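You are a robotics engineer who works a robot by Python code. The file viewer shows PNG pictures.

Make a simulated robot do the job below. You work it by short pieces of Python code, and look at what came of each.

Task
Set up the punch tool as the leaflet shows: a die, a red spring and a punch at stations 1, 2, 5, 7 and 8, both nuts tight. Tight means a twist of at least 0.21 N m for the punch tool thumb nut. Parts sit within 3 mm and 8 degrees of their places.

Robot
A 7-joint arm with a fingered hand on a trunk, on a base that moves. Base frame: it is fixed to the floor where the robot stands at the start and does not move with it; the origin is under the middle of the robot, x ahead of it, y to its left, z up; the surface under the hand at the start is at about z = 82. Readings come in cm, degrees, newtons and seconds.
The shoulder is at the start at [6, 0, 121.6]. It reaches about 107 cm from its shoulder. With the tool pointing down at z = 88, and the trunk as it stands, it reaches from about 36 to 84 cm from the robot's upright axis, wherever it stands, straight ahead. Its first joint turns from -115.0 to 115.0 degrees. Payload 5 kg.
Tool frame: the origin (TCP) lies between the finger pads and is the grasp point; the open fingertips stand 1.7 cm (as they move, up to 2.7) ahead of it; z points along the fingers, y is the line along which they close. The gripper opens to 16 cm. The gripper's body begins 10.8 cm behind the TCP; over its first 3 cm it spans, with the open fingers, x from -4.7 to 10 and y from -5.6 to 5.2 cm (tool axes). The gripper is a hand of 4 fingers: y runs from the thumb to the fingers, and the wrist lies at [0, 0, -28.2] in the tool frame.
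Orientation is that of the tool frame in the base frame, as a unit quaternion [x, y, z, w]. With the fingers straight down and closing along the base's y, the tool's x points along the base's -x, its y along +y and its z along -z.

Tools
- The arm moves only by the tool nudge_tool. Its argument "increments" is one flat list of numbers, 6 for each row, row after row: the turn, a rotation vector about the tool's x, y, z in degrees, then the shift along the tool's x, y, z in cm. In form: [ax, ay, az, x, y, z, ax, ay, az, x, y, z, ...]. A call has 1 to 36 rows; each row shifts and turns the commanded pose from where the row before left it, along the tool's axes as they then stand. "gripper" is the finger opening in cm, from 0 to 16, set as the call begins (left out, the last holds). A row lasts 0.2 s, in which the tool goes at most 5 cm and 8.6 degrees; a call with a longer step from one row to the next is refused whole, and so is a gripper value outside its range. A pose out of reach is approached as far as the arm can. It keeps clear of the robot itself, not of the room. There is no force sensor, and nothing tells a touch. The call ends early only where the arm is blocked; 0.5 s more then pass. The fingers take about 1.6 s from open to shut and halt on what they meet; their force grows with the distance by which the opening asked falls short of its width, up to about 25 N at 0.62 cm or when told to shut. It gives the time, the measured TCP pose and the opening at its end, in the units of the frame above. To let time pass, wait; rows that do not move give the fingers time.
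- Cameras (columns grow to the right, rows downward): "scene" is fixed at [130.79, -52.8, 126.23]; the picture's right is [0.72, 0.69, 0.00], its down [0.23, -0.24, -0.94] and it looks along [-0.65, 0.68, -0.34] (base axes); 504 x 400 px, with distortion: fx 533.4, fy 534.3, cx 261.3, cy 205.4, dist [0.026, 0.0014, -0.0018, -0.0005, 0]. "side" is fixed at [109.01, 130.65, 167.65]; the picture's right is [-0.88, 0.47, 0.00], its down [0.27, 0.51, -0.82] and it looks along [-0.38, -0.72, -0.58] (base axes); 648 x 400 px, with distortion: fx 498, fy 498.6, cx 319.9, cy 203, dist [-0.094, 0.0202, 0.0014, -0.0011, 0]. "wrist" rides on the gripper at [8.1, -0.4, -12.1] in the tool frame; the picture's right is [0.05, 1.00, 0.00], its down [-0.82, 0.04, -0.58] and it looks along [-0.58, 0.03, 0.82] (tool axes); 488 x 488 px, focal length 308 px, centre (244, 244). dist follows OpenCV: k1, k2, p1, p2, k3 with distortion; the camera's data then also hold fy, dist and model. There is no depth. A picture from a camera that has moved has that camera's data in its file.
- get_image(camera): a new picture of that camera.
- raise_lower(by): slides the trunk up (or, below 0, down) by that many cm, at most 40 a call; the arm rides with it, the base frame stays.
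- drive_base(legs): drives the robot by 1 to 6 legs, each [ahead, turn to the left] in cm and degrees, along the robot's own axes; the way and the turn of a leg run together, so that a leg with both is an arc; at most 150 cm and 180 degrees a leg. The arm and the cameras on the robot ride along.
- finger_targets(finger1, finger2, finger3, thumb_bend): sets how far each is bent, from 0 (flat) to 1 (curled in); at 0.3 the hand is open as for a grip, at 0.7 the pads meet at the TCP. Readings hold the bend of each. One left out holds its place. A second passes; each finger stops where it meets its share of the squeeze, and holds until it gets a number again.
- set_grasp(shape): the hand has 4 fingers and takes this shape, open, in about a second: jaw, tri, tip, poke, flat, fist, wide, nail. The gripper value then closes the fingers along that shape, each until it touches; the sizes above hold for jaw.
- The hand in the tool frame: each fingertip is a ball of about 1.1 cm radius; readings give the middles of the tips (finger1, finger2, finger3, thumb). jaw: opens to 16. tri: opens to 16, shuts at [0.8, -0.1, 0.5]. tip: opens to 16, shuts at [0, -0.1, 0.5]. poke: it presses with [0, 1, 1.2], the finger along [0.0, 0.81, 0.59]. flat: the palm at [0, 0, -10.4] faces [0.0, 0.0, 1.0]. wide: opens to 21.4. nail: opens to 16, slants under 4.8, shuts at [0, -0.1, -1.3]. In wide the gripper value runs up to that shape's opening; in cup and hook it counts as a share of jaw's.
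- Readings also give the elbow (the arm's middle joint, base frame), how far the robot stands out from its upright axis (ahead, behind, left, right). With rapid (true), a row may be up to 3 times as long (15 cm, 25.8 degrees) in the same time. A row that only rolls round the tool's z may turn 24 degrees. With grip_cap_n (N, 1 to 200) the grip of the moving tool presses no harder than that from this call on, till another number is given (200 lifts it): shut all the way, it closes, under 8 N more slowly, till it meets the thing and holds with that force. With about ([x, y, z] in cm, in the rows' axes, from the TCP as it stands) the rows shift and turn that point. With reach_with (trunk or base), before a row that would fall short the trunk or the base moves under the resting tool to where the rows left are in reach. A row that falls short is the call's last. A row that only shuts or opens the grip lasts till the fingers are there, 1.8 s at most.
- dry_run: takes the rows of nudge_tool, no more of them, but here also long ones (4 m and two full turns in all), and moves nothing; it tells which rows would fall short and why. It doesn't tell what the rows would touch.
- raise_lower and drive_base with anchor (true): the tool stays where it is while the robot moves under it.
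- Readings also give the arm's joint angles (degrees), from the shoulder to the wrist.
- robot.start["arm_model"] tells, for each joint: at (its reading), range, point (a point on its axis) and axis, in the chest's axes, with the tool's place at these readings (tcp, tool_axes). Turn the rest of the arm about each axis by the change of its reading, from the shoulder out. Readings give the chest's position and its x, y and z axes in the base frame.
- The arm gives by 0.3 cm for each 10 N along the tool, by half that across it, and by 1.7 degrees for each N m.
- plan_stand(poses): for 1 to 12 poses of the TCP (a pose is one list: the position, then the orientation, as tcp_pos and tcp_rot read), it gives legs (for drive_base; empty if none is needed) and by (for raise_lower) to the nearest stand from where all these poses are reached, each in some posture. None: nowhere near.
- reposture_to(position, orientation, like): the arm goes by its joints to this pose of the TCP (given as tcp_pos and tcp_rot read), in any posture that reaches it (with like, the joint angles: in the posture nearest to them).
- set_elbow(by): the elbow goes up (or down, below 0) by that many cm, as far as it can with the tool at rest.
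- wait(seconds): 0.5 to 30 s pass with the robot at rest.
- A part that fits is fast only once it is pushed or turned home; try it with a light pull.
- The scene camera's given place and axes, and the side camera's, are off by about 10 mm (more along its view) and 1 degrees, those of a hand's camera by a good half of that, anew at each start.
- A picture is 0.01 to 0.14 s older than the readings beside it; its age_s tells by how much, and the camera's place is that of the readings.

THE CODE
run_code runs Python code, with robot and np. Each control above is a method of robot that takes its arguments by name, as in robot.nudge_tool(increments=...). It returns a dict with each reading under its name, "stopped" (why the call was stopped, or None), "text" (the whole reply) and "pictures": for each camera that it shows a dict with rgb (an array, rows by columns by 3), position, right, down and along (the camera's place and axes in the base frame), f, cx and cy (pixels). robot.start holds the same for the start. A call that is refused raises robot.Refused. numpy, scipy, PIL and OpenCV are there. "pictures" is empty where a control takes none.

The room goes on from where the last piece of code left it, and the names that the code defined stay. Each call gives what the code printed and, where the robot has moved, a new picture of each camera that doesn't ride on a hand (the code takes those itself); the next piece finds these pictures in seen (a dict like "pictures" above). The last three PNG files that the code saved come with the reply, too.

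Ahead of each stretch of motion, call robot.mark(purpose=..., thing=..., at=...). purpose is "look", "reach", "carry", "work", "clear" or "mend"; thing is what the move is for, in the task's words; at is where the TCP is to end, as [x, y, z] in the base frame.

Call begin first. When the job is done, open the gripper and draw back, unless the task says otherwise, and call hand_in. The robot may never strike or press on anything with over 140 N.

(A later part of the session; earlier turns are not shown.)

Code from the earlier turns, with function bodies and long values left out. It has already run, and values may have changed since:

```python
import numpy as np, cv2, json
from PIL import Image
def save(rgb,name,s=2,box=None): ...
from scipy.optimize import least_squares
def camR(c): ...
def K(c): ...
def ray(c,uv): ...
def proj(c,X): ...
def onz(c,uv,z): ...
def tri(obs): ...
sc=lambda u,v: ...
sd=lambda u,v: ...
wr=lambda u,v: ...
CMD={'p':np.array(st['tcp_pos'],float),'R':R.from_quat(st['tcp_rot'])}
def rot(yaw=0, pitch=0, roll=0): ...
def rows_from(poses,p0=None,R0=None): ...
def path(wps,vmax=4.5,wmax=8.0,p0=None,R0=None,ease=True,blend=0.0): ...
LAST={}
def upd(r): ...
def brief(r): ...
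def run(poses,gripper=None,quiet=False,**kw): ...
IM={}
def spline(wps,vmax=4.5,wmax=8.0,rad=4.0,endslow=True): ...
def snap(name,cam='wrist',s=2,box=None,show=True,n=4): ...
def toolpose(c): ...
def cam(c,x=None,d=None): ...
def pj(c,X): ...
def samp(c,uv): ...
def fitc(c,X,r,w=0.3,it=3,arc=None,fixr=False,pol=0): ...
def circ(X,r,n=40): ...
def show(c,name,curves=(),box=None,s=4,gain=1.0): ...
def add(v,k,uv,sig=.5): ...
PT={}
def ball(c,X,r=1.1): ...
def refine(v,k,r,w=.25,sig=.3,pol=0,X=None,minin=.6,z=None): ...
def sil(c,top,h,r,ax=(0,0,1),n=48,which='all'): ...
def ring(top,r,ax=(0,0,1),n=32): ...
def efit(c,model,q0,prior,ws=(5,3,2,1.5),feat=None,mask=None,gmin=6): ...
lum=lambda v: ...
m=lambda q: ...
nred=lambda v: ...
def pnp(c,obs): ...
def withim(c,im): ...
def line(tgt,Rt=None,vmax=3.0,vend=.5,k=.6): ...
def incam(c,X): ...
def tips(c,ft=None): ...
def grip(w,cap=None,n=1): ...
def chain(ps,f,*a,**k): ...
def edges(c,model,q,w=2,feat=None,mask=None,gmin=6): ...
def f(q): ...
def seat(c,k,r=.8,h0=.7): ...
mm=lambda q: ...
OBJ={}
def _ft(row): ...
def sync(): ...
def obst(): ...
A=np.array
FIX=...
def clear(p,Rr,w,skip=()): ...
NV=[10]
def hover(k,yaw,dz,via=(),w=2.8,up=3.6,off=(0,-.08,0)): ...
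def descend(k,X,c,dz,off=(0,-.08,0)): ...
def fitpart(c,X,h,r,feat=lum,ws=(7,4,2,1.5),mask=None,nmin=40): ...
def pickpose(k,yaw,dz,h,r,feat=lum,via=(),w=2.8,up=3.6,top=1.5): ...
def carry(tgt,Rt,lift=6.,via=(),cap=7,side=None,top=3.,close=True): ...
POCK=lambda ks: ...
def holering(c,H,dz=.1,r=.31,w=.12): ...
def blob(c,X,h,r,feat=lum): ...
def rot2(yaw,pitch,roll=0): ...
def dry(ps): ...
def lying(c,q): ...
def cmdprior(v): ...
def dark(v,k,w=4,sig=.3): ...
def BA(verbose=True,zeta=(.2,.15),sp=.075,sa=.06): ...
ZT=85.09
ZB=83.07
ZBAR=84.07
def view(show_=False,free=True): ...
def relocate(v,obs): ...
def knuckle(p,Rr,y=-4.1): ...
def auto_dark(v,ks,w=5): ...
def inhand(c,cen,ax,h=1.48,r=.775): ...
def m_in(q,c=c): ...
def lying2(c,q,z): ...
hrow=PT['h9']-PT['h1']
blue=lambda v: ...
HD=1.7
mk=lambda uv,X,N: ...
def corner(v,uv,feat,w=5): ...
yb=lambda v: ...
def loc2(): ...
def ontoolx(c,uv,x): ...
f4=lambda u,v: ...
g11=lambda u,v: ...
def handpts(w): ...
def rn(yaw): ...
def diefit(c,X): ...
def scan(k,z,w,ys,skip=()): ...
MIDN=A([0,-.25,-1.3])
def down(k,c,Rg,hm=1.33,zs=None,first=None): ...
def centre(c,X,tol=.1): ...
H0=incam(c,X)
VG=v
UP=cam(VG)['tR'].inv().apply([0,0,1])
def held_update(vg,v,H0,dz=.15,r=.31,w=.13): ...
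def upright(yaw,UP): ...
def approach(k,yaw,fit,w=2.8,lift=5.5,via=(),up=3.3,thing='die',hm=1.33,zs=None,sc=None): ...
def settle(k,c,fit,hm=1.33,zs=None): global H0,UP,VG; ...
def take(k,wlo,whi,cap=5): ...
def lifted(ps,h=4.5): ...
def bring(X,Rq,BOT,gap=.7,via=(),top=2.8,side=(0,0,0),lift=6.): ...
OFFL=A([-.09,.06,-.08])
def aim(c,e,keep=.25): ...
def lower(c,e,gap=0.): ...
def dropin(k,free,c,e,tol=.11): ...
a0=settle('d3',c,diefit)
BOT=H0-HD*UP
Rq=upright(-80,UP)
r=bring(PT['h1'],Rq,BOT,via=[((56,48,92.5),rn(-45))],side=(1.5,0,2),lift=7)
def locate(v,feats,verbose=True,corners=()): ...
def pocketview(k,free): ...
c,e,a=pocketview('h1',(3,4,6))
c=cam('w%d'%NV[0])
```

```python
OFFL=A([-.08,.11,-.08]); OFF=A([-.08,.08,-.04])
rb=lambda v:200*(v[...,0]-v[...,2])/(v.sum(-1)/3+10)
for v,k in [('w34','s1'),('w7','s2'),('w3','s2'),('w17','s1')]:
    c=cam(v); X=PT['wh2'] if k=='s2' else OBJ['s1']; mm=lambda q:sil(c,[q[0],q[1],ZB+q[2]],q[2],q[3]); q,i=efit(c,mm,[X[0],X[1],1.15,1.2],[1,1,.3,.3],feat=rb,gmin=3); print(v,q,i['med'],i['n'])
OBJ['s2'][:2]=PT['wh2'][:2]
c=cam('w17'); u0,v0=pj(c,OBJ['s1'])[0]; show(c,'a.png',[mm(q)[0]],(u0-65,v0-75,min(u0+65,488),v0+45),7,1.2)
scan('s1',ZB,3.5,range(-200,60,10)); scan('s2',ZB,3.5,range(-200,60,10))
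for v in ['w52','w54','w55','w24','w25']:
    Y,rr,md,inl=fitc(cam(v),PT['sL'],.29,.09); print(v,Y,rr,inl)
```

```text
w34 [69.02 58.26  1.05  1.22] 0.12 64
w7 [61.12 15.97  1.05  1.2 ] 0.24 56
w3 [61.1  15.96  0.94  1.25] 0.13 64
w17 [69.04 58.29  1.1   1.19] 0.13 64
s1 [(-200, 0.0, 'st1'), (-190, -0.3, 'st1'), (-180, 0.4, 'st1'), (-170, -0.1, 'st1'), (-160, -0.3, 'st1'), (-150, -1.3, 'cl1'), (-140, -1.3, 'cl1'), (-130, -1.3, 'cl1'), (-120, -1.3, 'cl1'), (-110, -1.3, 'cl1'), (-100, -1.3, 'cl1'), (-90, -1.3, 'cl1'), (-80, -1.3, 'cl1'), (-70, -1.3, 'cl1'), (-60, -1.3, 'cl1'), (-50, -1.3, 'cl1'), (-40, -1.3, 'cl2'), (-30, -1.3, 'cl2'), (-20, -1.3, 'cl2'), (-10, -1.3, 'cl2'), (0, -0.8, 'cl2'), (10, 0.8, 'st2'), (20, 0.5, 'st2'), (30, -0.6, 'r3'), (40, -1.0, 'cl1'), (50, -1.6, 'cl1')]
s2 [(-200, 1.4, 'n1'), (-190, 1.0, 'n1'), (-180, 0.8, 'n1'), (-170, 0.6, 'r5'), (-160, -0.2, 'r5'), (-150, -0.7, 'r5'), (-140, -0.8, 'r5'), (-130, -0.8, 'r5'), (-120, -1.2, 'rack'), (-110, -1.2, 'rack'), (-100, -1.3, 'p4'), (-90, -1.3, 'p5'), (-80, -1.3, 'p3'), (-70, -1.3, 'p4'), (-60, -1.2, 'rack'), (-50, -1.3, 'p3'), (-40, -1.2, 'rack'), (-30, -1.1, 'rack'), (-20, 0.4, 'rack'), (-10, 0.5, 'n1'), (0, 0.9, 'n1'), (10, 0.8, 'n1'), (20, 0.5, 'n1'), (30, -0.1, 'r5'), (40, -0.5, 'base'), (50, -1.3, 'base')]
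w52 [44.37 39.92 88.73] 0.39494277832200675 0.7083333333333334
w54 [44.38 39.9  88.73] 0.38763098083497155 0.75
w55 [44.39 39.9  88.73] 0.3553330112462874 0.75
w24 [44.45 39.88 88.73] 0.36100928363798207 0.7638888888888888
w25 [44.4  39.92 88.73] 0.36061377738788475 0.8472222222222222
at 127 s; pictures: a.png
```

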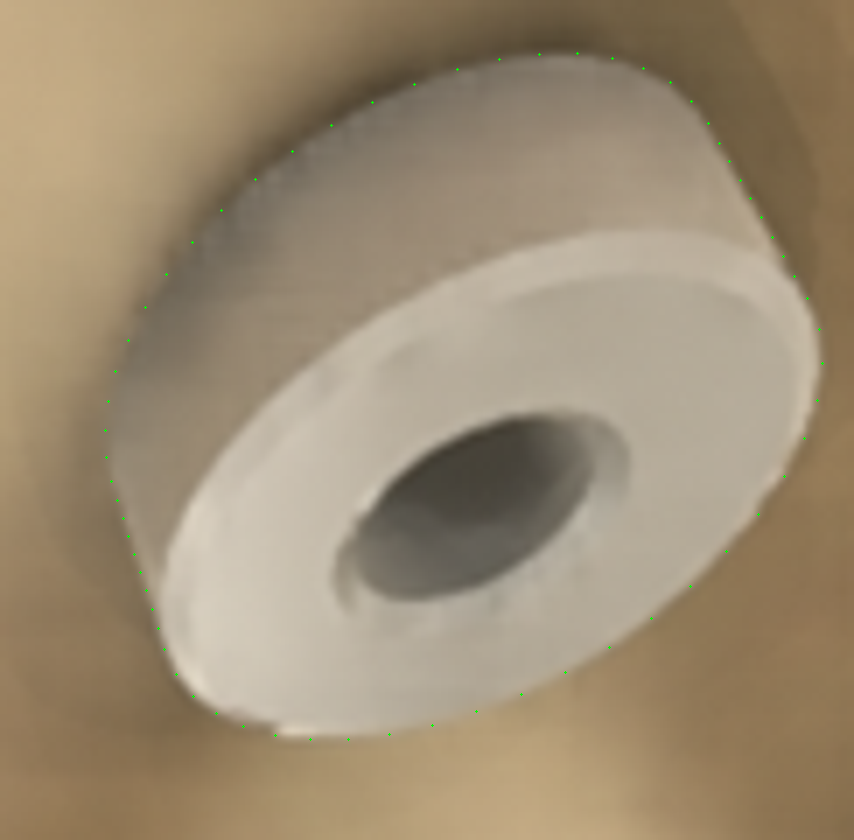

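```python
ROWU=hrow/np.linalg.norm(hrow); ROWU[2]=0
PT['sL'][:2]=[44.39,39.90]; PT['sR'][:2]=[47.51,12.10]; ZS=88.76; HS=1.2
for k in ['s1','s2']: OBJ[k][2]=ZB+HS
def spfit(c,X):
    Y,cv=fitpart(c,A([X[0],X[1],X[2]-.07]),1.06,1.2,feat=rb); Y[2]=X[2]; return Y,cv
def approach(k,yaw,fit,w=2.8,lift=5.5,via=(),up=3.3,thing='die',hm=1.33,zs=None):
    zs=ZB if zs is None else zs
    Rg=rn(yaw); t=A([*OBJ[k][:2],zs+hm+up])-Rg.apply(MIDN)+OFF; p=CMD['p']
    robot.mark(purpose='reach',thing=thing,at=[float(x) for x in t-[0,0,up]])
    ps=spline(([(p+[0,0,lift],CMD['R'])] if lift else [])+list(via)+[(t+[0,0,2.5],Rg),(t,Rg)],rad=3)
    run(ps+ps[-1:],gripper=w)
    v=view(); c=cam(v); X,cv=fit(c,OBJ[k]); assert np.linalg.norm(X-OBJ[k])<.8; OBJ[k]=X
    show(c,'b.png',[cv],None,2,1.3); return v,c
def down(k,c,Rg,hm=1.33,zs=None):
    zs=ZB if zs is None else zs
    want=A([*OBJ[k][:2],zs+hm])-Rg.apply(MIDN); cl=clear(want,Rg,LAST['gripper_width'],[k]); print('want',want,'clear',cl)
    assert cl[0]>0
    return run(line(aim(c,c['tp']-want,.5),Rg,vend=.35))
v,c=approach('s1',12,spfit,w=3.5,via=[((56,47,92),rn(-40))],lift=7,thing='spacer',hm=1.25)
a0=settle('s1',c,spfit,hm=1.25)
assert abs(H0[0])<.2
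take('s1',1.8,2.5)
v=view(); c=cam(v); H=held_update(VG,v,H0,.13,.43,.12)
Image.fromarray(np.hstack([a0,show(c,None,[inhand(c,H-.6*UP,UP,1.06,1.2)[0]],(195,185,315,290),5,1.8)])).save('a.png')
```

```text
t 130.9 tcp [68.7, 58.72, 86.01] rpy [ 2.66  0.06 12.18] w 3.36 stopped None J [27.4, 66.4, 7.2, 58.8, -22.2, 64.0, -94.7]
w56 cmd-meas [-0.03 -0.04  0.12] [-0.25  0.   -0.12]
fit [69.3  58.2   1.23] 0.13 64
want [69.23 58.5  83.03] clear (0.9, 'st2')
t 132.3 tcp [69.1, 58.56, 82.88] rpy [ 2.66  0.06 12.18] w 3.36 stopped None J [27.5, 70.0, 7.2, 56.7, -21.9, 62.3, -94.4]
w57 cmd-meas [0.21 0.11 0.07] [-0.27 -0.23 -0.06]
fit [69.14 58.16  1.21] 0.18 64
tcp [69.13 58.49 83.  ] in tool [ 0.06 -0.25 -1.28]
t 133.8 tcp [69.11, 58.55, 82.9] rpy [ 2.66  0.06 12.18] w 1.99 stopped None J [27.5, 69.9, 7.2, 56.7, -21.9, 62.3, -94.4]
[[2.91, 11.09, -0.38], [-0.05, 2.03, -1.24], [-2.98, 11.24, -0.55], [0.02, -2.45, -1.42]] [0.14, 0.71, 0.12, 0.55]
w58 cmd-meas [0.2  0.12 0.06] [-0.27 -0.22 -0.05]
ring (array([ 0.02, -0.25, -1.28]), np.float64(0.434), 1.0) (array([ 0.04, -0.17, -1.28]), np.float64(0.441), 0.94)
at 134 s; pictures: scene, side, b.png, a.png
```

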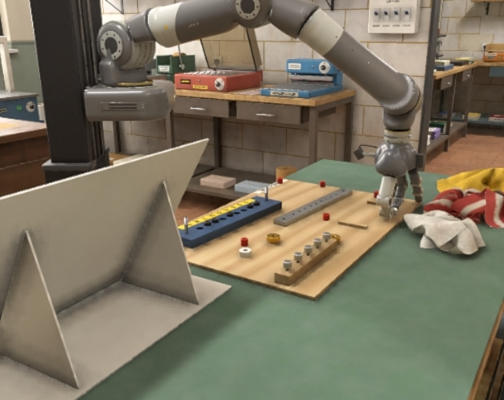

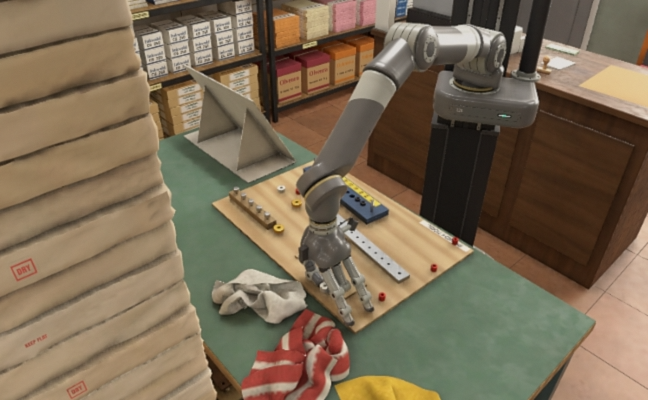

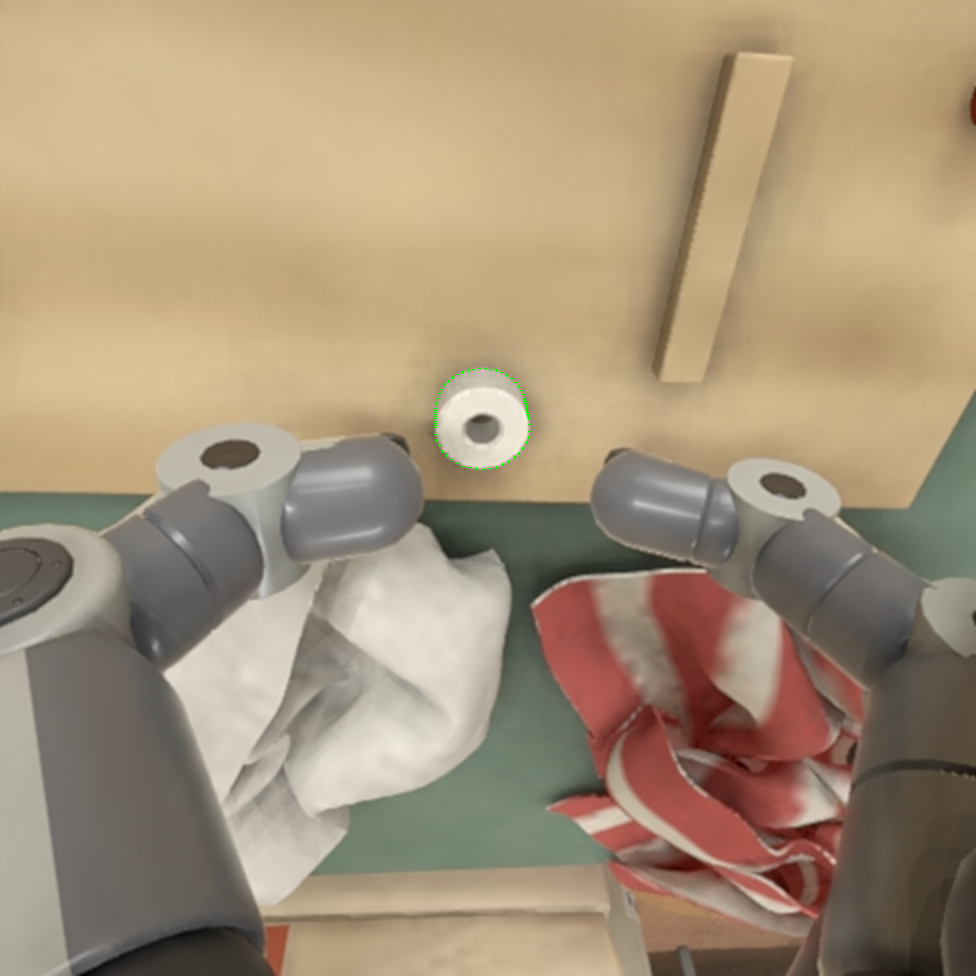

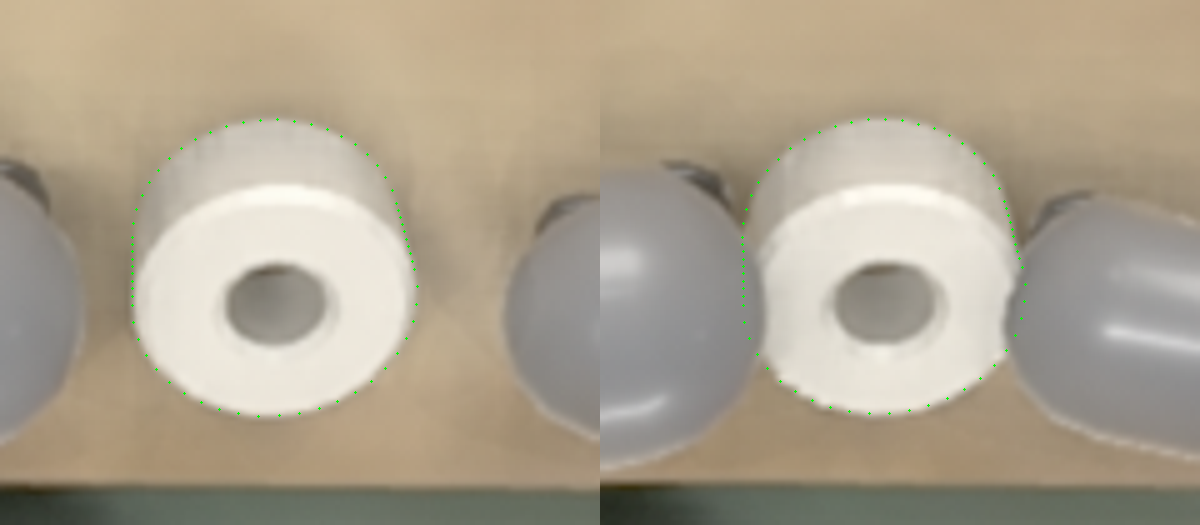

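```python
def slide_z(H,c,z):
    o=incam(c,c['position']); return o+(H-o)*(z-o[2])/(H[2]-o[2])
H0=slide_z(H0,cam(VG),-1.32); print(H0)
def bring(X,Rq,BOT,gap=.7,via=(),top=2.8,side=(0,0,0),lift=6.):
    tgt=A(X)+[0,0,gap]-Rq.apply(BOT)+OFF; p=CMD['p']
    ps=[(p+[0,0,z],CMD['R']) for z in (.6,1.6)]
    ps=chain(ps,spline,[(p+[0,0,lift],CMD['R'])]+list(via)+[(tgt+[0,0,top]+A(side),Rq),(tgt,Rq)],rad=2.5)
    return run(ps+ps[-1:])
H=held_update(VG,v,H0,.13,.43,.12); BOT=H-HS*UP; Rq=upright(-80,UP); SL=A([*PT['sL'][:2],ZS]); SR=A([*PT['sR'][:2],ZS])
robot.mark(purpose='carry',thing='spacer',at=[float(x) for x in A([*SL[:2],ZT])-Rq.apply(BOT)])
r=bring(SL,Rq,BOT,gap=.6,via=[((56,49,92.5),rn(-40))],top=2.2,lift=7); print(r['fingertips'])
def studview(S,corners,free,hh,rr=1.2,ringargs=(.13,.43,.12),upd_=True):
    global H
    v=view(); c=locate(v,POCK(free),corners=corners)
    if upd_: H=held_update(VG,v,H0,*ringargs)
    e=c['tp']+c['tR'].apply(H-hh*UP)-S; print('foot from stud tip',e,'tcp',c['tp'])
    return c,e,show(c,None,[inhand(c,H-hh/2*UP,UP,hh-.14,rr)[0],circ([*S[:2],ZT],.4),circ(S,.3)],(180,130,330,310),4,1.6)
c,e,a=studview(SL,('cA','cB'),(3,4),HS); Image.fromarray(a).save('a.png'); show(c,'b.png',[],None,2,1.3);
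```

```text
[ 0.09 -0.26 -1.32]
ring (array([ 0.05, -0.25, -1.32]), np.float64(0.433), 1.0) (array([ 0.06, -0.17, -1.32]), np.float64(0.439), 0.94)
t 137.6 tcp [44.77, 40.1, 89.31] rpy [  2.47   0.27 -80.09] w 1.98 stopped None J [21.4, 31.9, -12.5, 127.4, 13.4, 22.9, -19.0]
[[3.01, 10.01, 0.28], [-0.05, 2.03, -1.24], [-3.05, 10.01, 0.31], [0.02, -2.45, -1.42]]
w59 cmd-meas [-0.14 -0.06 -0.07] [ 0.14 -0.29  0.17]
locate ['h3', 'h4', 'cA', 'cB'] [ 0.08 -0.06 -0.01 -0.03 -0.01 -0.04] res 0.31
ring (array([ 0.05, -0.25, -1.32]), np.float64(0.433), 1.0) (array([ 0.06, -0.18, -1.32]), np.float64(0.434), 1.0)
foot from stud tip [0.14 0.09 0.62] tcp [44.79 39.93 89.27]
at 138 s; pictures: scene, side, a.png, b.png
```

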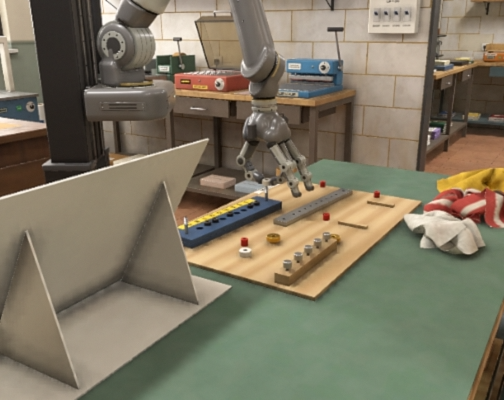

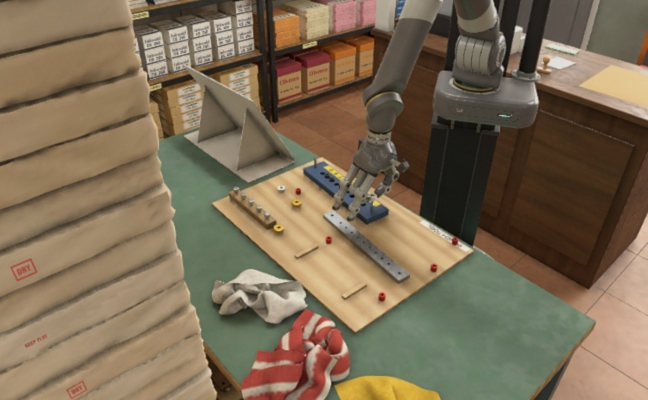

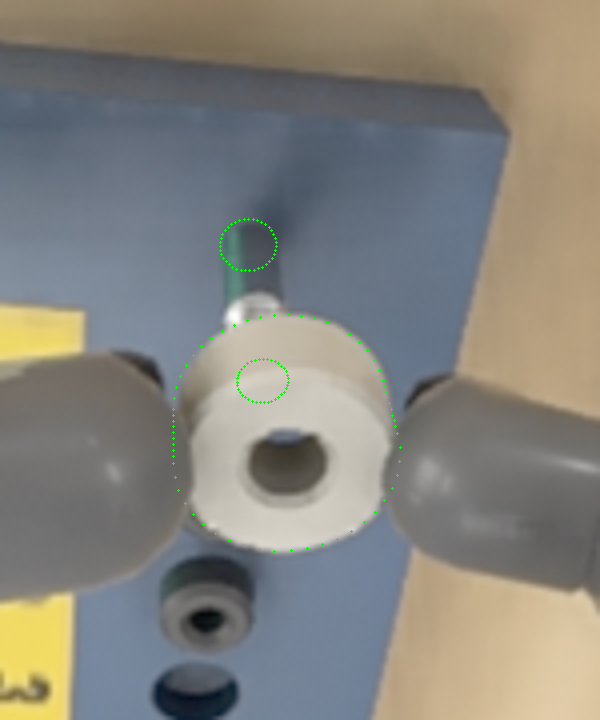

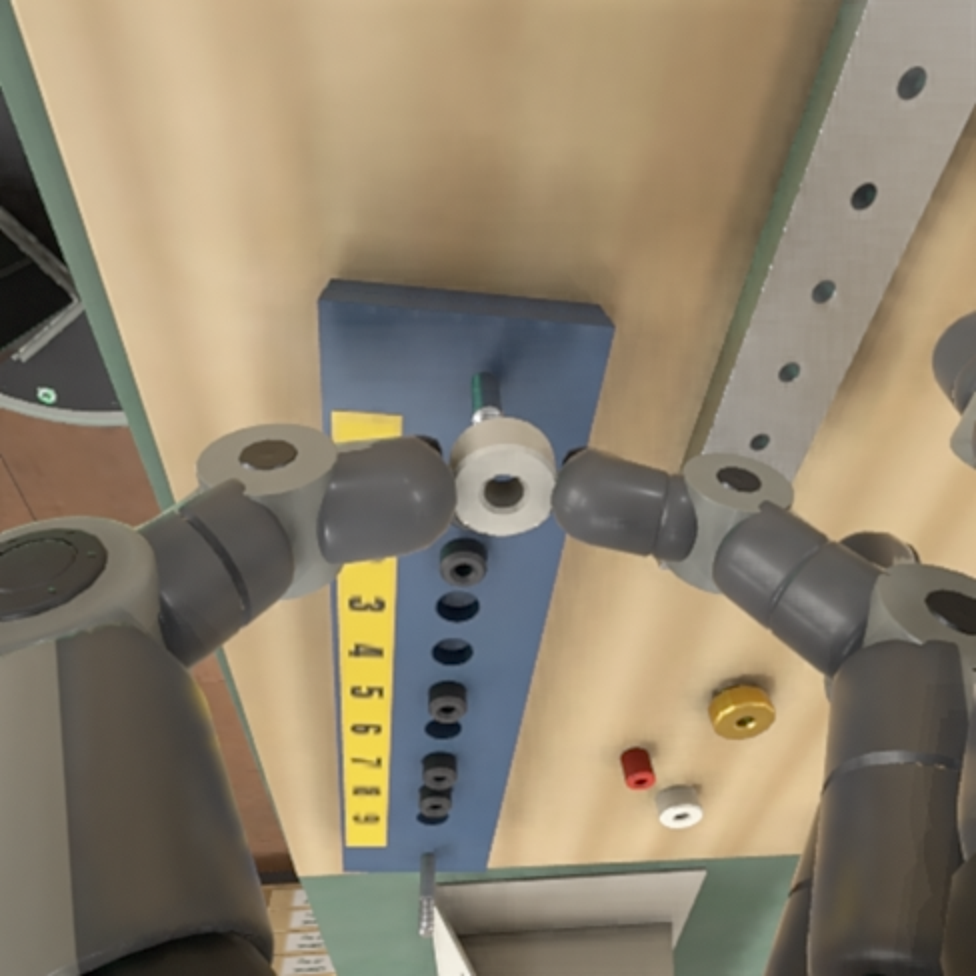

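```python
SL[:2]=[44.42,39.89]; PT['sL'][:2]=SL[:2]; e=c['tp']+c['tR'].apply(H-HS*UP)-SL
p=aim(c,e,.4)
r=run([(p+[0,0,z],Rq) for z in (.35,.15,0,-.2,-.5,-.9)])
c,e,a=studview(SL,('cA','cB'),(3,4),HS,upd_=False); print(holering(c,H,.13,.43,.12),r['fingertips']); Image.fromarray(a).save('a.png')
```

```text
t 139.4 tcp [44.51, 39.92, 87.69] rpy [  2.95   0.23 -80.09] w 1.98 stopped None J [23.4, 33.8, -10.5, 127.6, 15.3, 19.8, -19.7]
w60 cmd-meas [ 0.02 -0.01 -0.13] [-0.24  0.11  0.1 ]
locate ['h3', 'h4', 'cA', 'cB'] [ 0.13 -0.08 -0.08 -0.04 -0.02 -0.07] res 0.41
foot from stud tip [-0.03 -0.01 -0.92] tcp [44.66 39.82 87.73]
(array([ 0.07, -0.18, -1.32]), np.float64(0.435), 1.0) [[3.01, 10.01, 0.28], [-0.05, 2.03, -1.24], [-3.05, 10.01, 0.31], [-0.03, -2.33, -1.45]]
at 139 s; pictures: scene, side, a.png
```

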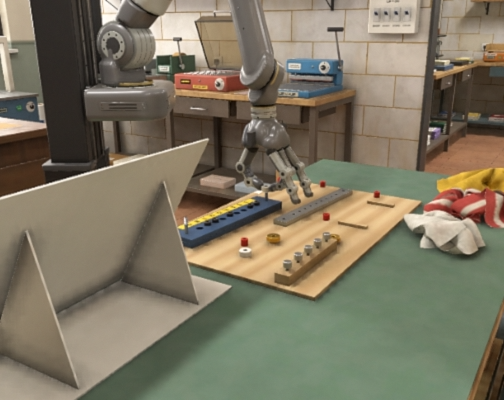

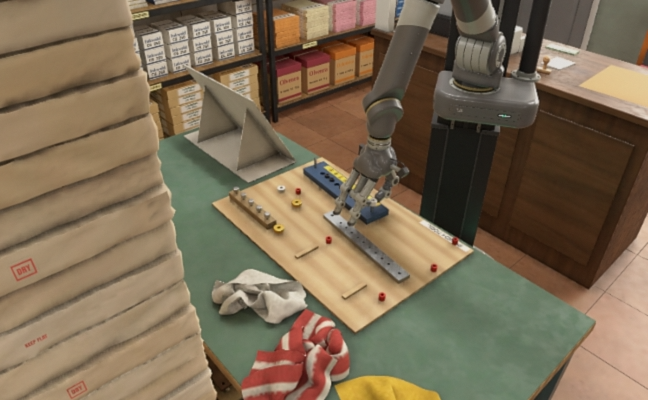

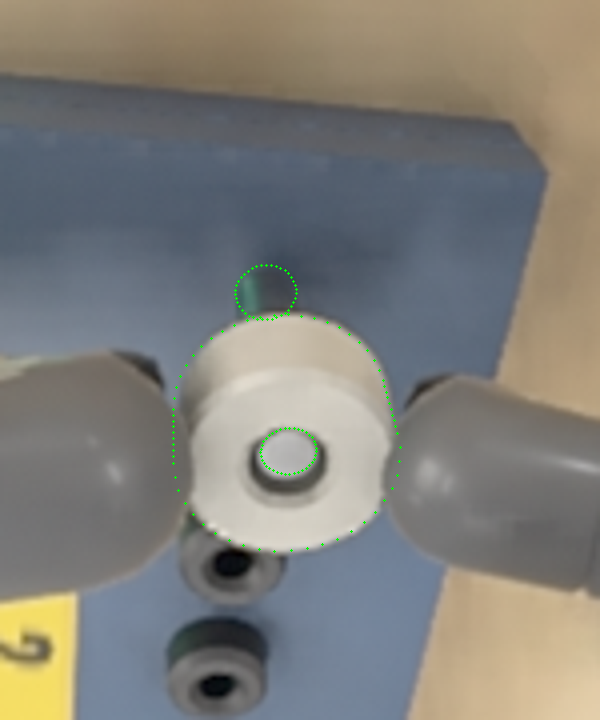

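```python
def slide_home(e,w,thing,zseat=None):
    zseat=ZT if zseat is None else zseat
    dz=(ZS+e[2])-zseat-.12; p=CMD['p']
    run(line(p-[0,0,dz],vmax=.7,vend=.25))
    robot.mark(purpose='clear',thing=thing,at=[float(x) for x in CMD['p']])
    r=grip(w); print(r['fingertips'])
slide_home(e,3.5,'spacer')
v=view(); c=locate(v,POCK((3,4)),corners=('cA','cB')); Y,rr,md,inl=fitc(c,[*SL[:2],ZT+1.15],1.15,.12,pol=-1); print(Y,rr,inl)
show(c,'a.png',[circ([*SL[:2],ZT+HS],1.1),circ([*SL[:2],ZT+.1],1.2),circ(SL,.3)],(180,170,330,320),6,1.6)
FIX['SPL']=(SL[:2],SL[:2],1.2,ZT+HS)
scan('s2',ZB,3.5,range(-20,25,4))
```

```text
t 140.7 tcp [44.39, 39.89, 84.96] rpy [  2.95   0.23 -79.93] w 2.03 stopped None J [25.6, 37.6, -8.0, 126.9, 17.4, 15.8, -20.0]
t 142.2 tcp [44.36, 39.84, 84.98] rpy [  2.89   0.48 -80.08] w 3.64 stopped None J [25.7, 37.6, -8.0, 126.9, 17.3, 16.0, -20.1]
[[2.99, 12.52, -1.6], [-0.01, 2.81, -1.17], [-2.97, 12.52, -1.5], [0.01, -3.35, -1.35]]
w61 cmd-meas [-0.03  0.11 -0.09] [-0.27 -0.07  0.14]
locate ['h3', 'h4', 'cA', 'cB'] [ 0.02 -0.06 -0.09 -0.07 -0.03 -0.04] res 0.44
[44.39 39.8  86.24] 1.2069767756722514 0.8888888888888888
s2 [(-20, 0.4, 'rack'), (-16, 0.7, 'n1'), (-12, 0.5, 'n1'), (-8, 0.5, 'n1'), (-4, 0.6, 'n1'), (0, 0.9, 'n1'), (4, 1.3, 'n1'), (8, 1.0, 'n1'), (12, 0.7, 'n1'), (16, 0.5, 'n1'), (20, 0.5, 'n1'), (24, 0.3, 'r5')]
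at 142 s; pictures: scene, side, a.png
```

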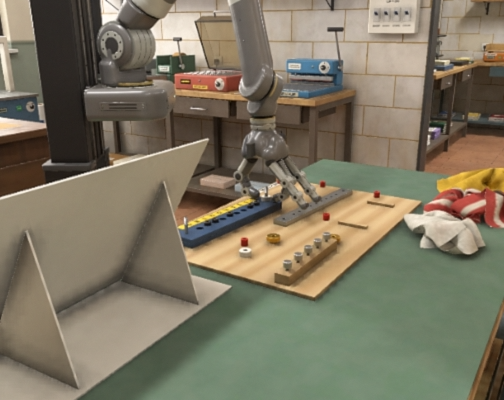

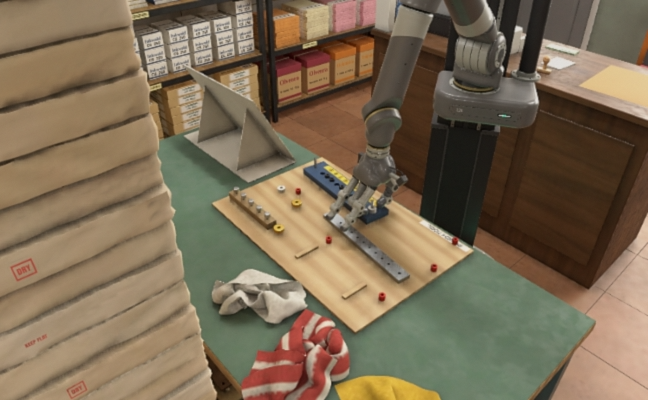

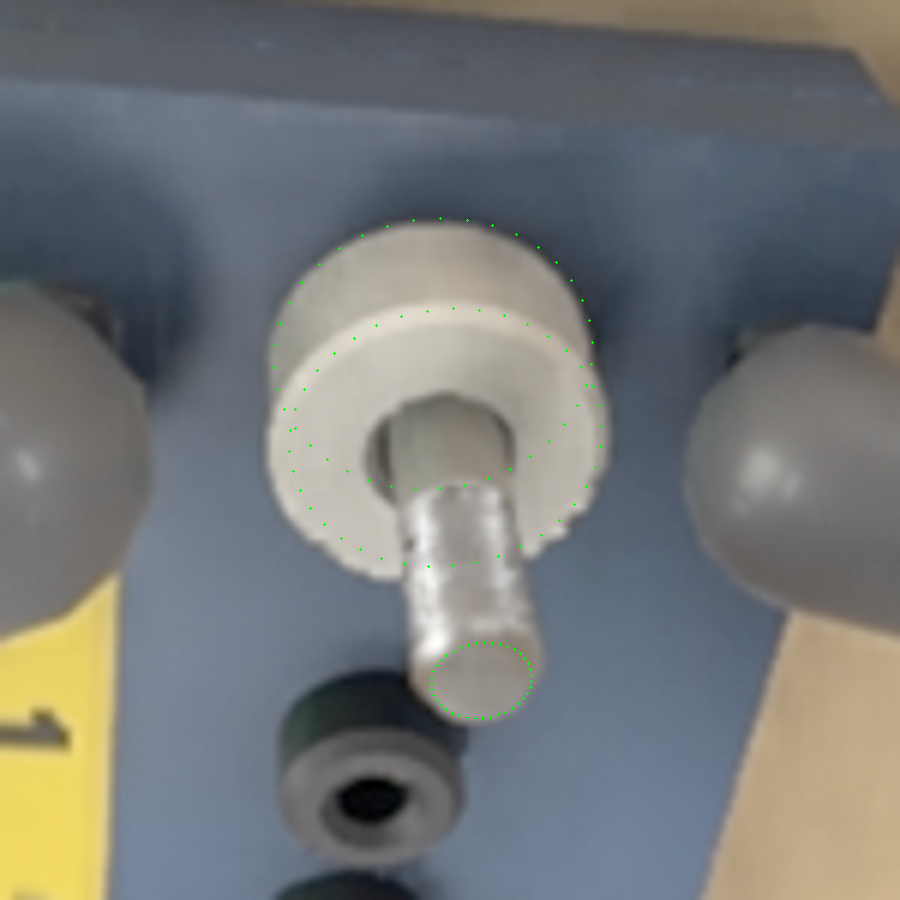

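```python
v,c=approach('s2',4,spfit,w=3.5,via=[((55,26,91.5),rn(-30))],lift=6.5,thing='spacer',hm=1.25)
a0=settle('s2',c,spfit,hm=1.25)
assert abs(H0[0])<.2
take('s2',1.8,2.5)
H0=slide_z(H0,cam(VG),(H0[2]-1.30)/2)
BOT=H0+[0,.05,0]-HS*UP; Rq=upright(-84,UP)
robot.mark(purpose='carry',thing='spacer',at=[float(x) for x in A([*SR[:2],ZT])-Rq.apply(BOT)])
r=bring(SR,Rq,BOT,gap=.6,via=[((55,15.5,92),rn(-45))],top=2.2,lift=7); print(r['fingertips'])
PT['cC']=PT['cA']+ROWU*(2*np.dot(PT['h5']-PT['cA'],ROWU)); PT['cD']=PT['cB']+ROWU*(2*np.dot(PT['h5']-PT['cB'],ROWU)); print(PT['cC'],PT['cD'])
for v_ in ['w7','w3','w41']:
    c=cam(v_); print(v_,[onz(c,corner(v_,pj(c,PT[k])[0],yb,5),ZT) for k in ['cC','cD']])
c,e,a=studview(SR,(),(6,9),HS); Image.fromarray(np.hstack([a,np.pad(a0,((0,720-525),(0,0),(0,0)))])).save('a.png'); show(c,'b.png',[],None,2,1.3);
```

```text
t 145.5 tcp [60.87, 16.34, 86.23] rpy [2.41 0.04 3.78] w 3.57 stopped None J [66.2, 51.1, 7.6, 91.6, -17.5, 44.8, -115.7]
w62 cmd-meas [ 0.06 -0.01 -0.04] [0.12 0.05 0.28]
fit [61.21 15.94  1.22] 0.22 60
want [61.19 16.25 83.03] clear (1.2, 'n1')
t 146.8 tcp [61.1, 16.23, 82.84] rpy [2.3  0.14 4.25] w 3.58 stopped None J [66.1, 55.0, 7.4, 89.6, -17.5, 42.6, -115.3]
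w63 cmd-meas [-0.13  0.18  0.03] [ 0.13 -0.   -0.37]
fit [61.09 15.94  1.21] 0.14 63
t 147.3 tcp [61.01, 16.36, 82.92] rpy [2.3  0.14 4.25] w 3.58 stopped None J [66.0, 54.9, 7.4, 90.0, -17.4, 42.2, -115.1]
w64 cmd-meas [-0.07 -0.24 -0.06] [ 0.04  0.05 -0.2 ]
fit [61.05 16.01  1.21] 0.24 64
tcp [61.06 16.41 83.02] in tool [ 0.04 -0.34 -1.27]
t 148.8 tcp [61.01, 16.4, 82.92] rpy [2.52 0.02 4.36] w 1.88 stopped None J [66.1, 54.9, 7.5, 90.0, -17.4, 42.3, -115.2]
[[2.98, 11.12, -0.36], [0.02, 1.74, -1.13], [-3.02, 11.27, -0.5], [-0.04, -2.49, -1.47]] [0.11, 0.71, 0.11, 0.55]
t 152.6 tcp [47.91, 12.25, 89.18] rpy [  2.27   0.04 -83.68] w 1.85 stopped None J [59.0, 36.4, -11.2, 117.5, 10.5, 29.9, -51.5]
[[3.02, 10.96, -0.26], [0.03, 1.85, -1.19], [-3.04, 11.06, -0.29], [-0.04, -2.49, -1.47]]
[43.23  9.64 85.09] [51.1  10.53 85.09]
w7 [array([43.18,  9.7 , 85.09]), array([51.07, 10.51, 85.09])]
w3 [array([43.21,  9.64, 85.09]), array([51.1 , 10.53, 85.09])]
w41 [array([43.22,  9.63, 85.09]), array([51.07, 10.51, 85.09])]
w65 cmd-meas [-0.21 -0.05  0.05] [-0.18 -0.17 -0.16]
locate ['h9'] [-0.04 -0.05  0.01 -0.    0.    0.  ] res 0.01
ring (array([ 0.03, -0.34, -1.28]), np.float64(0.439), 0.82) (array([ 0.01, -0.26, -1.28]), np.float64(0.43), 0.68)
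foot from stud tip [0.13 0.07 0.51] tcp [47.95 12.17 89.2 ]
at 153 s; pictures: scene, side, a.png, b.png
```

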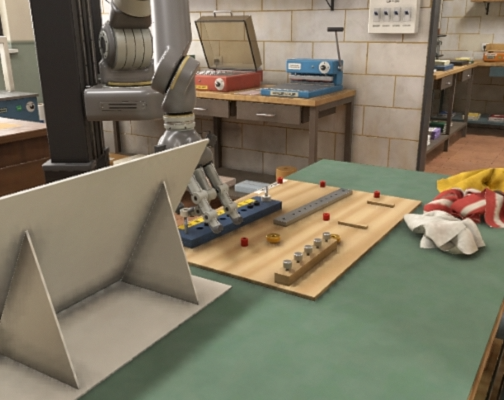

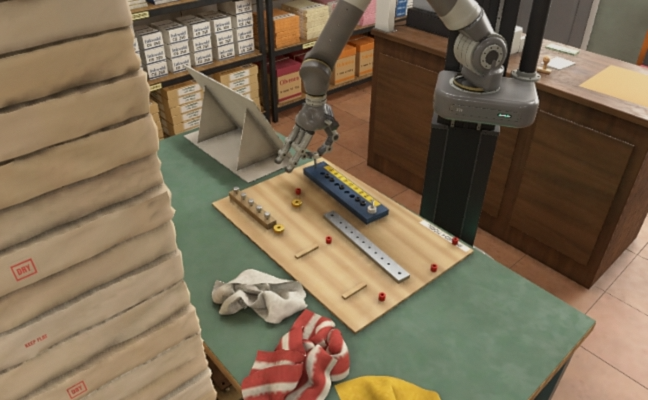

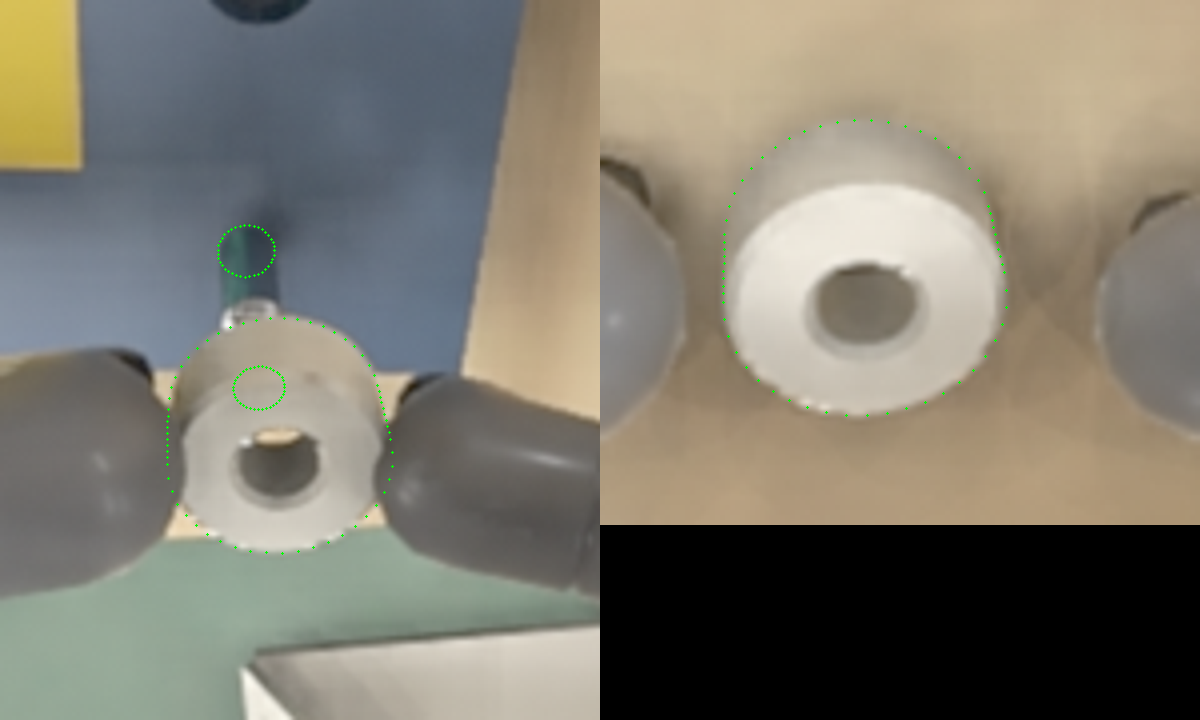

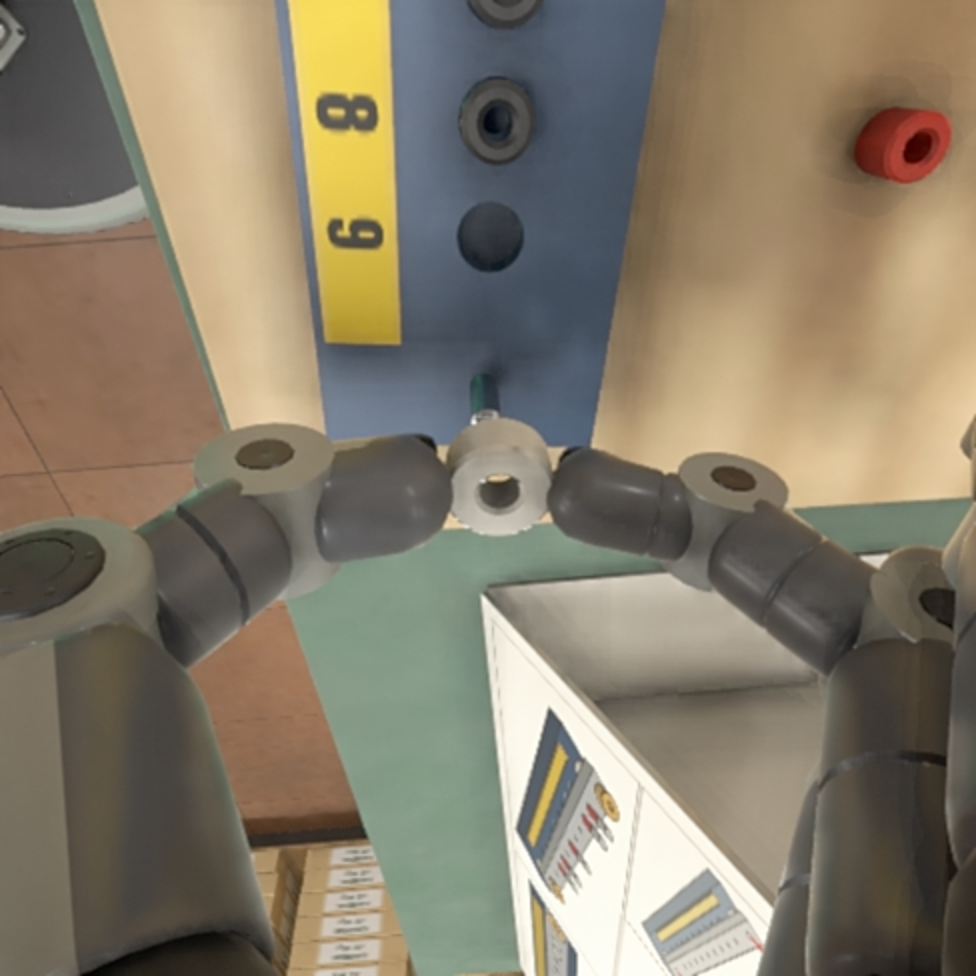

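```python
PT['cC']=A([43.21,9.65,ZT]); PT['cD']=A([51.08,10.52,ZT])
c=locate('w65',POCK((9,)),corners=('cD',)); H=H+[0.01,-.02,0]; e=c['tp']+c['tR'].apply(H-HS*UP)-SR; print(e)
p=aim(c,e,.4)
r=run([(p+[0,0,z],Rq) for z in (.3,.12,0,-.2,-.5,-.9)])
c,e,a=studview(SR,('cD',),(9,),HS,upd_=False); hr=holering(c,H,.13,.43,.12); print(hr,r['fingertips'])
if e[2]<-.7 and np.linalg.norm(hr[0]-H)<.12:
    slide_home(e,3.5,'spacer')
    v=view(); c=locate(v,POCK((9,)),corners=('cD','cC'))
    a=np.hstack([a,show(c,None,[circ([*SR[:2],ZT+HS],1.1),circ([*SR[:2],ZT+.1],1.2),circ(SR,.3)],(180,130,330,310),4,1.6)])
    FIX['SPR']=(SR[:2],SR[:2],1.2,ZT+HS)
Image.fromarray(a).save('a.png')
```

```text
locate ['h9', 'cD'] [-0.05 -0.03  0.11 -0.   -0.   -0.01] res 0.15
[0.1  0.1  0.62]
t 154.2 tcp [47.73, 12.1, 87.75] rpy [  2.27   0.04 -83.68] w 1.85 stopped None J [60.0, 38.1, -10.3, 117.3, 11.6, 27.9, -51.9]
w66 cmd-meas [-0.22  0.03  0.04] [-0.19 -0.12 -0.23]
locate ['h9', 'cD'] [-0.12 -0.12 -0.02  0.    0.    0.04] res 0.30
foot from stud tip [-0.02 -0.09 -1.04] tcp [47.82 11.99 87.65]
(array([ 0.05, -0.26, -1.28]), np.float64(0.441), 1.0) [[3.02, 10.96, -0.26], [0.03, 1.85, -1.19], [-3.04, 11.06, -0.29], [-0.04, -2.49, -1.47]]
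t 155.7 tcp [47.74, 12.1, 85.08] rpy [  2.27   0.04 -83.68] w 1.85 stopped None J [61.3, 41.5, -8.9, 116.7, 13.3, 24.6, -51.9]
t 157.2 tcp [47.74, 12.06, 85.06] rpy [  2.27   0.04 -83.68] w 3.47 stopped None J [61.4, 41.5, -8.8, 116.6, 13.3, 24.6, -52.0]
[[3.05, 12.37, -1.45], [0.04, 2.79, -1.16], [-3.06, 12.36, -1.48], [-0.01, -3.05, -1.4]]
w67 cmd-meas [0.06 0.24 0.06] [-0.1  -0.11 -0.17]
locate ['h9', 'cD', 'cC'] [ 0.1   0.04  0.05 -0.01  0.03  0.04] res 0.44
at 157 s; pictures: scene, side, a.png
```

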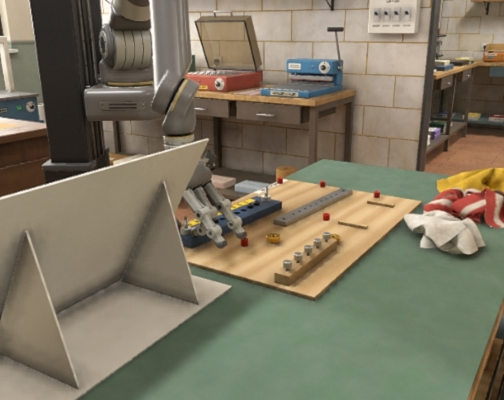

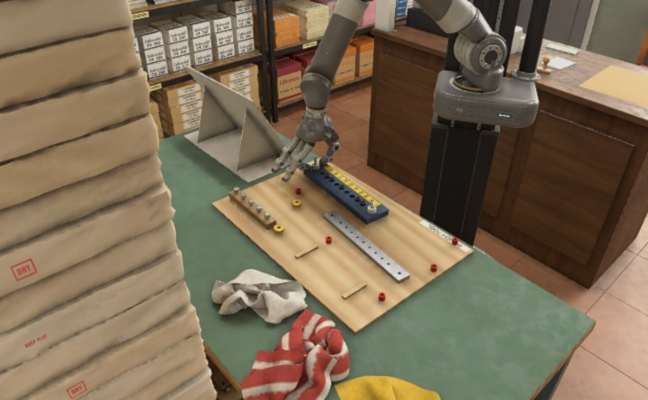

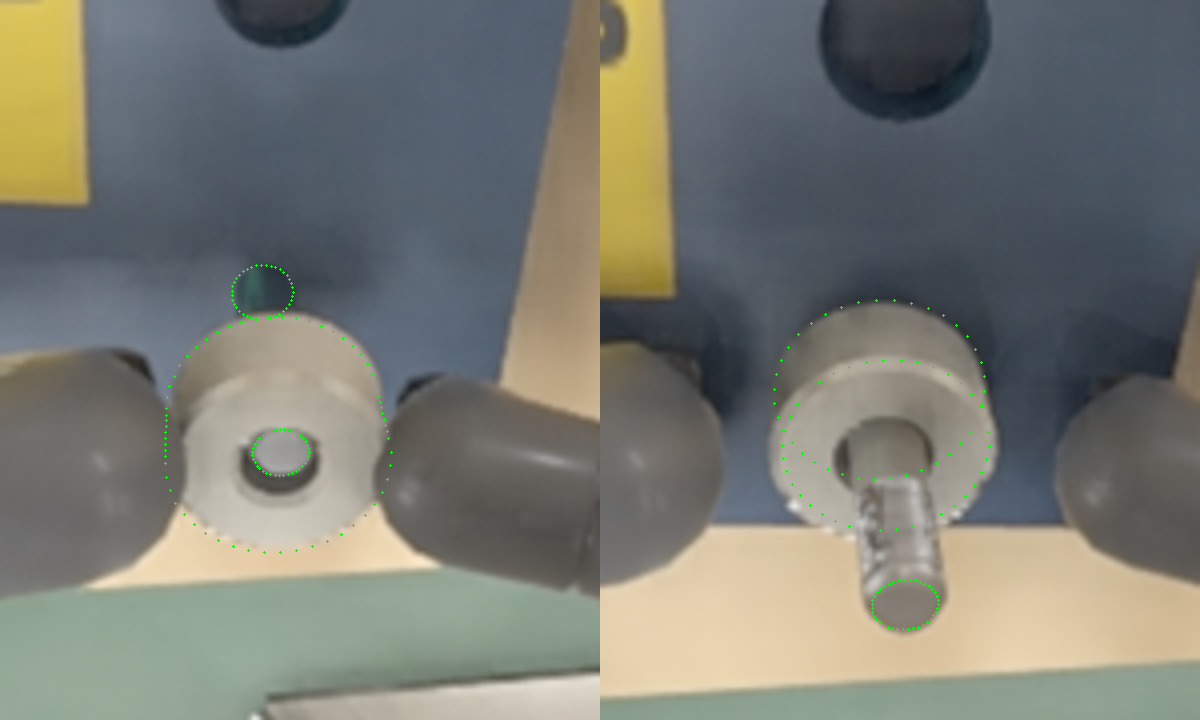

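```python
for v_,ks in [('w22',['bR','b1','b2']),('w24',['b2','b3']),('w59',['b1','b2','b3','b4']),('w11',['b6','b7','b8']),('w16',['bL','b9']),('w27',['bR'])]:
    c=cam(v_)
    for k in ks:
        Y,rr,md,inl=fitc(c,PT[k],.42 if k in('bR','bL') else .3,.13,pol=1); print(v_,k,Y,'%.3f %.2f'%(rr,inl))
c=cam('w24'); bu=(PT['bL']-PT['bR']); print(np.linalg.norm(bu),np.degrees(np.arctan2(-bu[1],-bu[0]))); bu/=np.linalg.norm(bu); bn=A([bu[1],-bu[0],0])
for p in [(700,600),(712,100),(831,500),(814,100),(750,665)]:
    X=onz(c,wr(*p),ZBAR)-PT['b5']; print(p,X@bu,X@bn)
c=cam('w27'); show(c,'a.png',[],(385,90,488,205),8,1.8);
```

```text
w22 bR [54.4  35.2  84.09] 0.432 1.00
w22 b1 [53.97 39.18 84.08] 0.314 1.00
w22 b2 [53.69 41.65 84.09] 0.305 1.00
w24 b2 [53.71 41.68 84.09] 0.324 1.00
w24 b3 [53.44 44.15 84.08] 0.315 1.00
w59 b1 [53.94 39.15 84.08] 0.318 1.00
w59 b2 [53.66 41.64 84.09] 0.326 1.00
w59 b3 [53.39 44.11 84.08] 0.328 1.00
w59 b4 [53.12 46.59 84.08] 0.325 1.00
w11 b6 [52.56 51.61 84.08] 0.316 1.00
w11 b7 [52.29 54.08 84.09] 0.321 1.00
w11 b8 [52.01 56.56 84.07] 0.322 1.00
w16 bL [51.32 63.04 84.08] 0.422 0.88
w16 b9 [51.74 59.07 84.07] 0.306 1.00
w27 bR [54.35 35.19 84.09] 0.426 0.92
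27.970870868326102 -83.67073381567972
(700, 600) -14.36501692710183 -1.6103623108359322
(712, 100) 3.7557413093127456 -1.8087420227989635
(831, 500) -11.046446134438062 1.8522962119536088
(814, 100) 4.425760530628653 1.8461659864940292
(750, 665) -15.78774109719629 -0.32287957672262024
at 157 s; pictures: a.png
```

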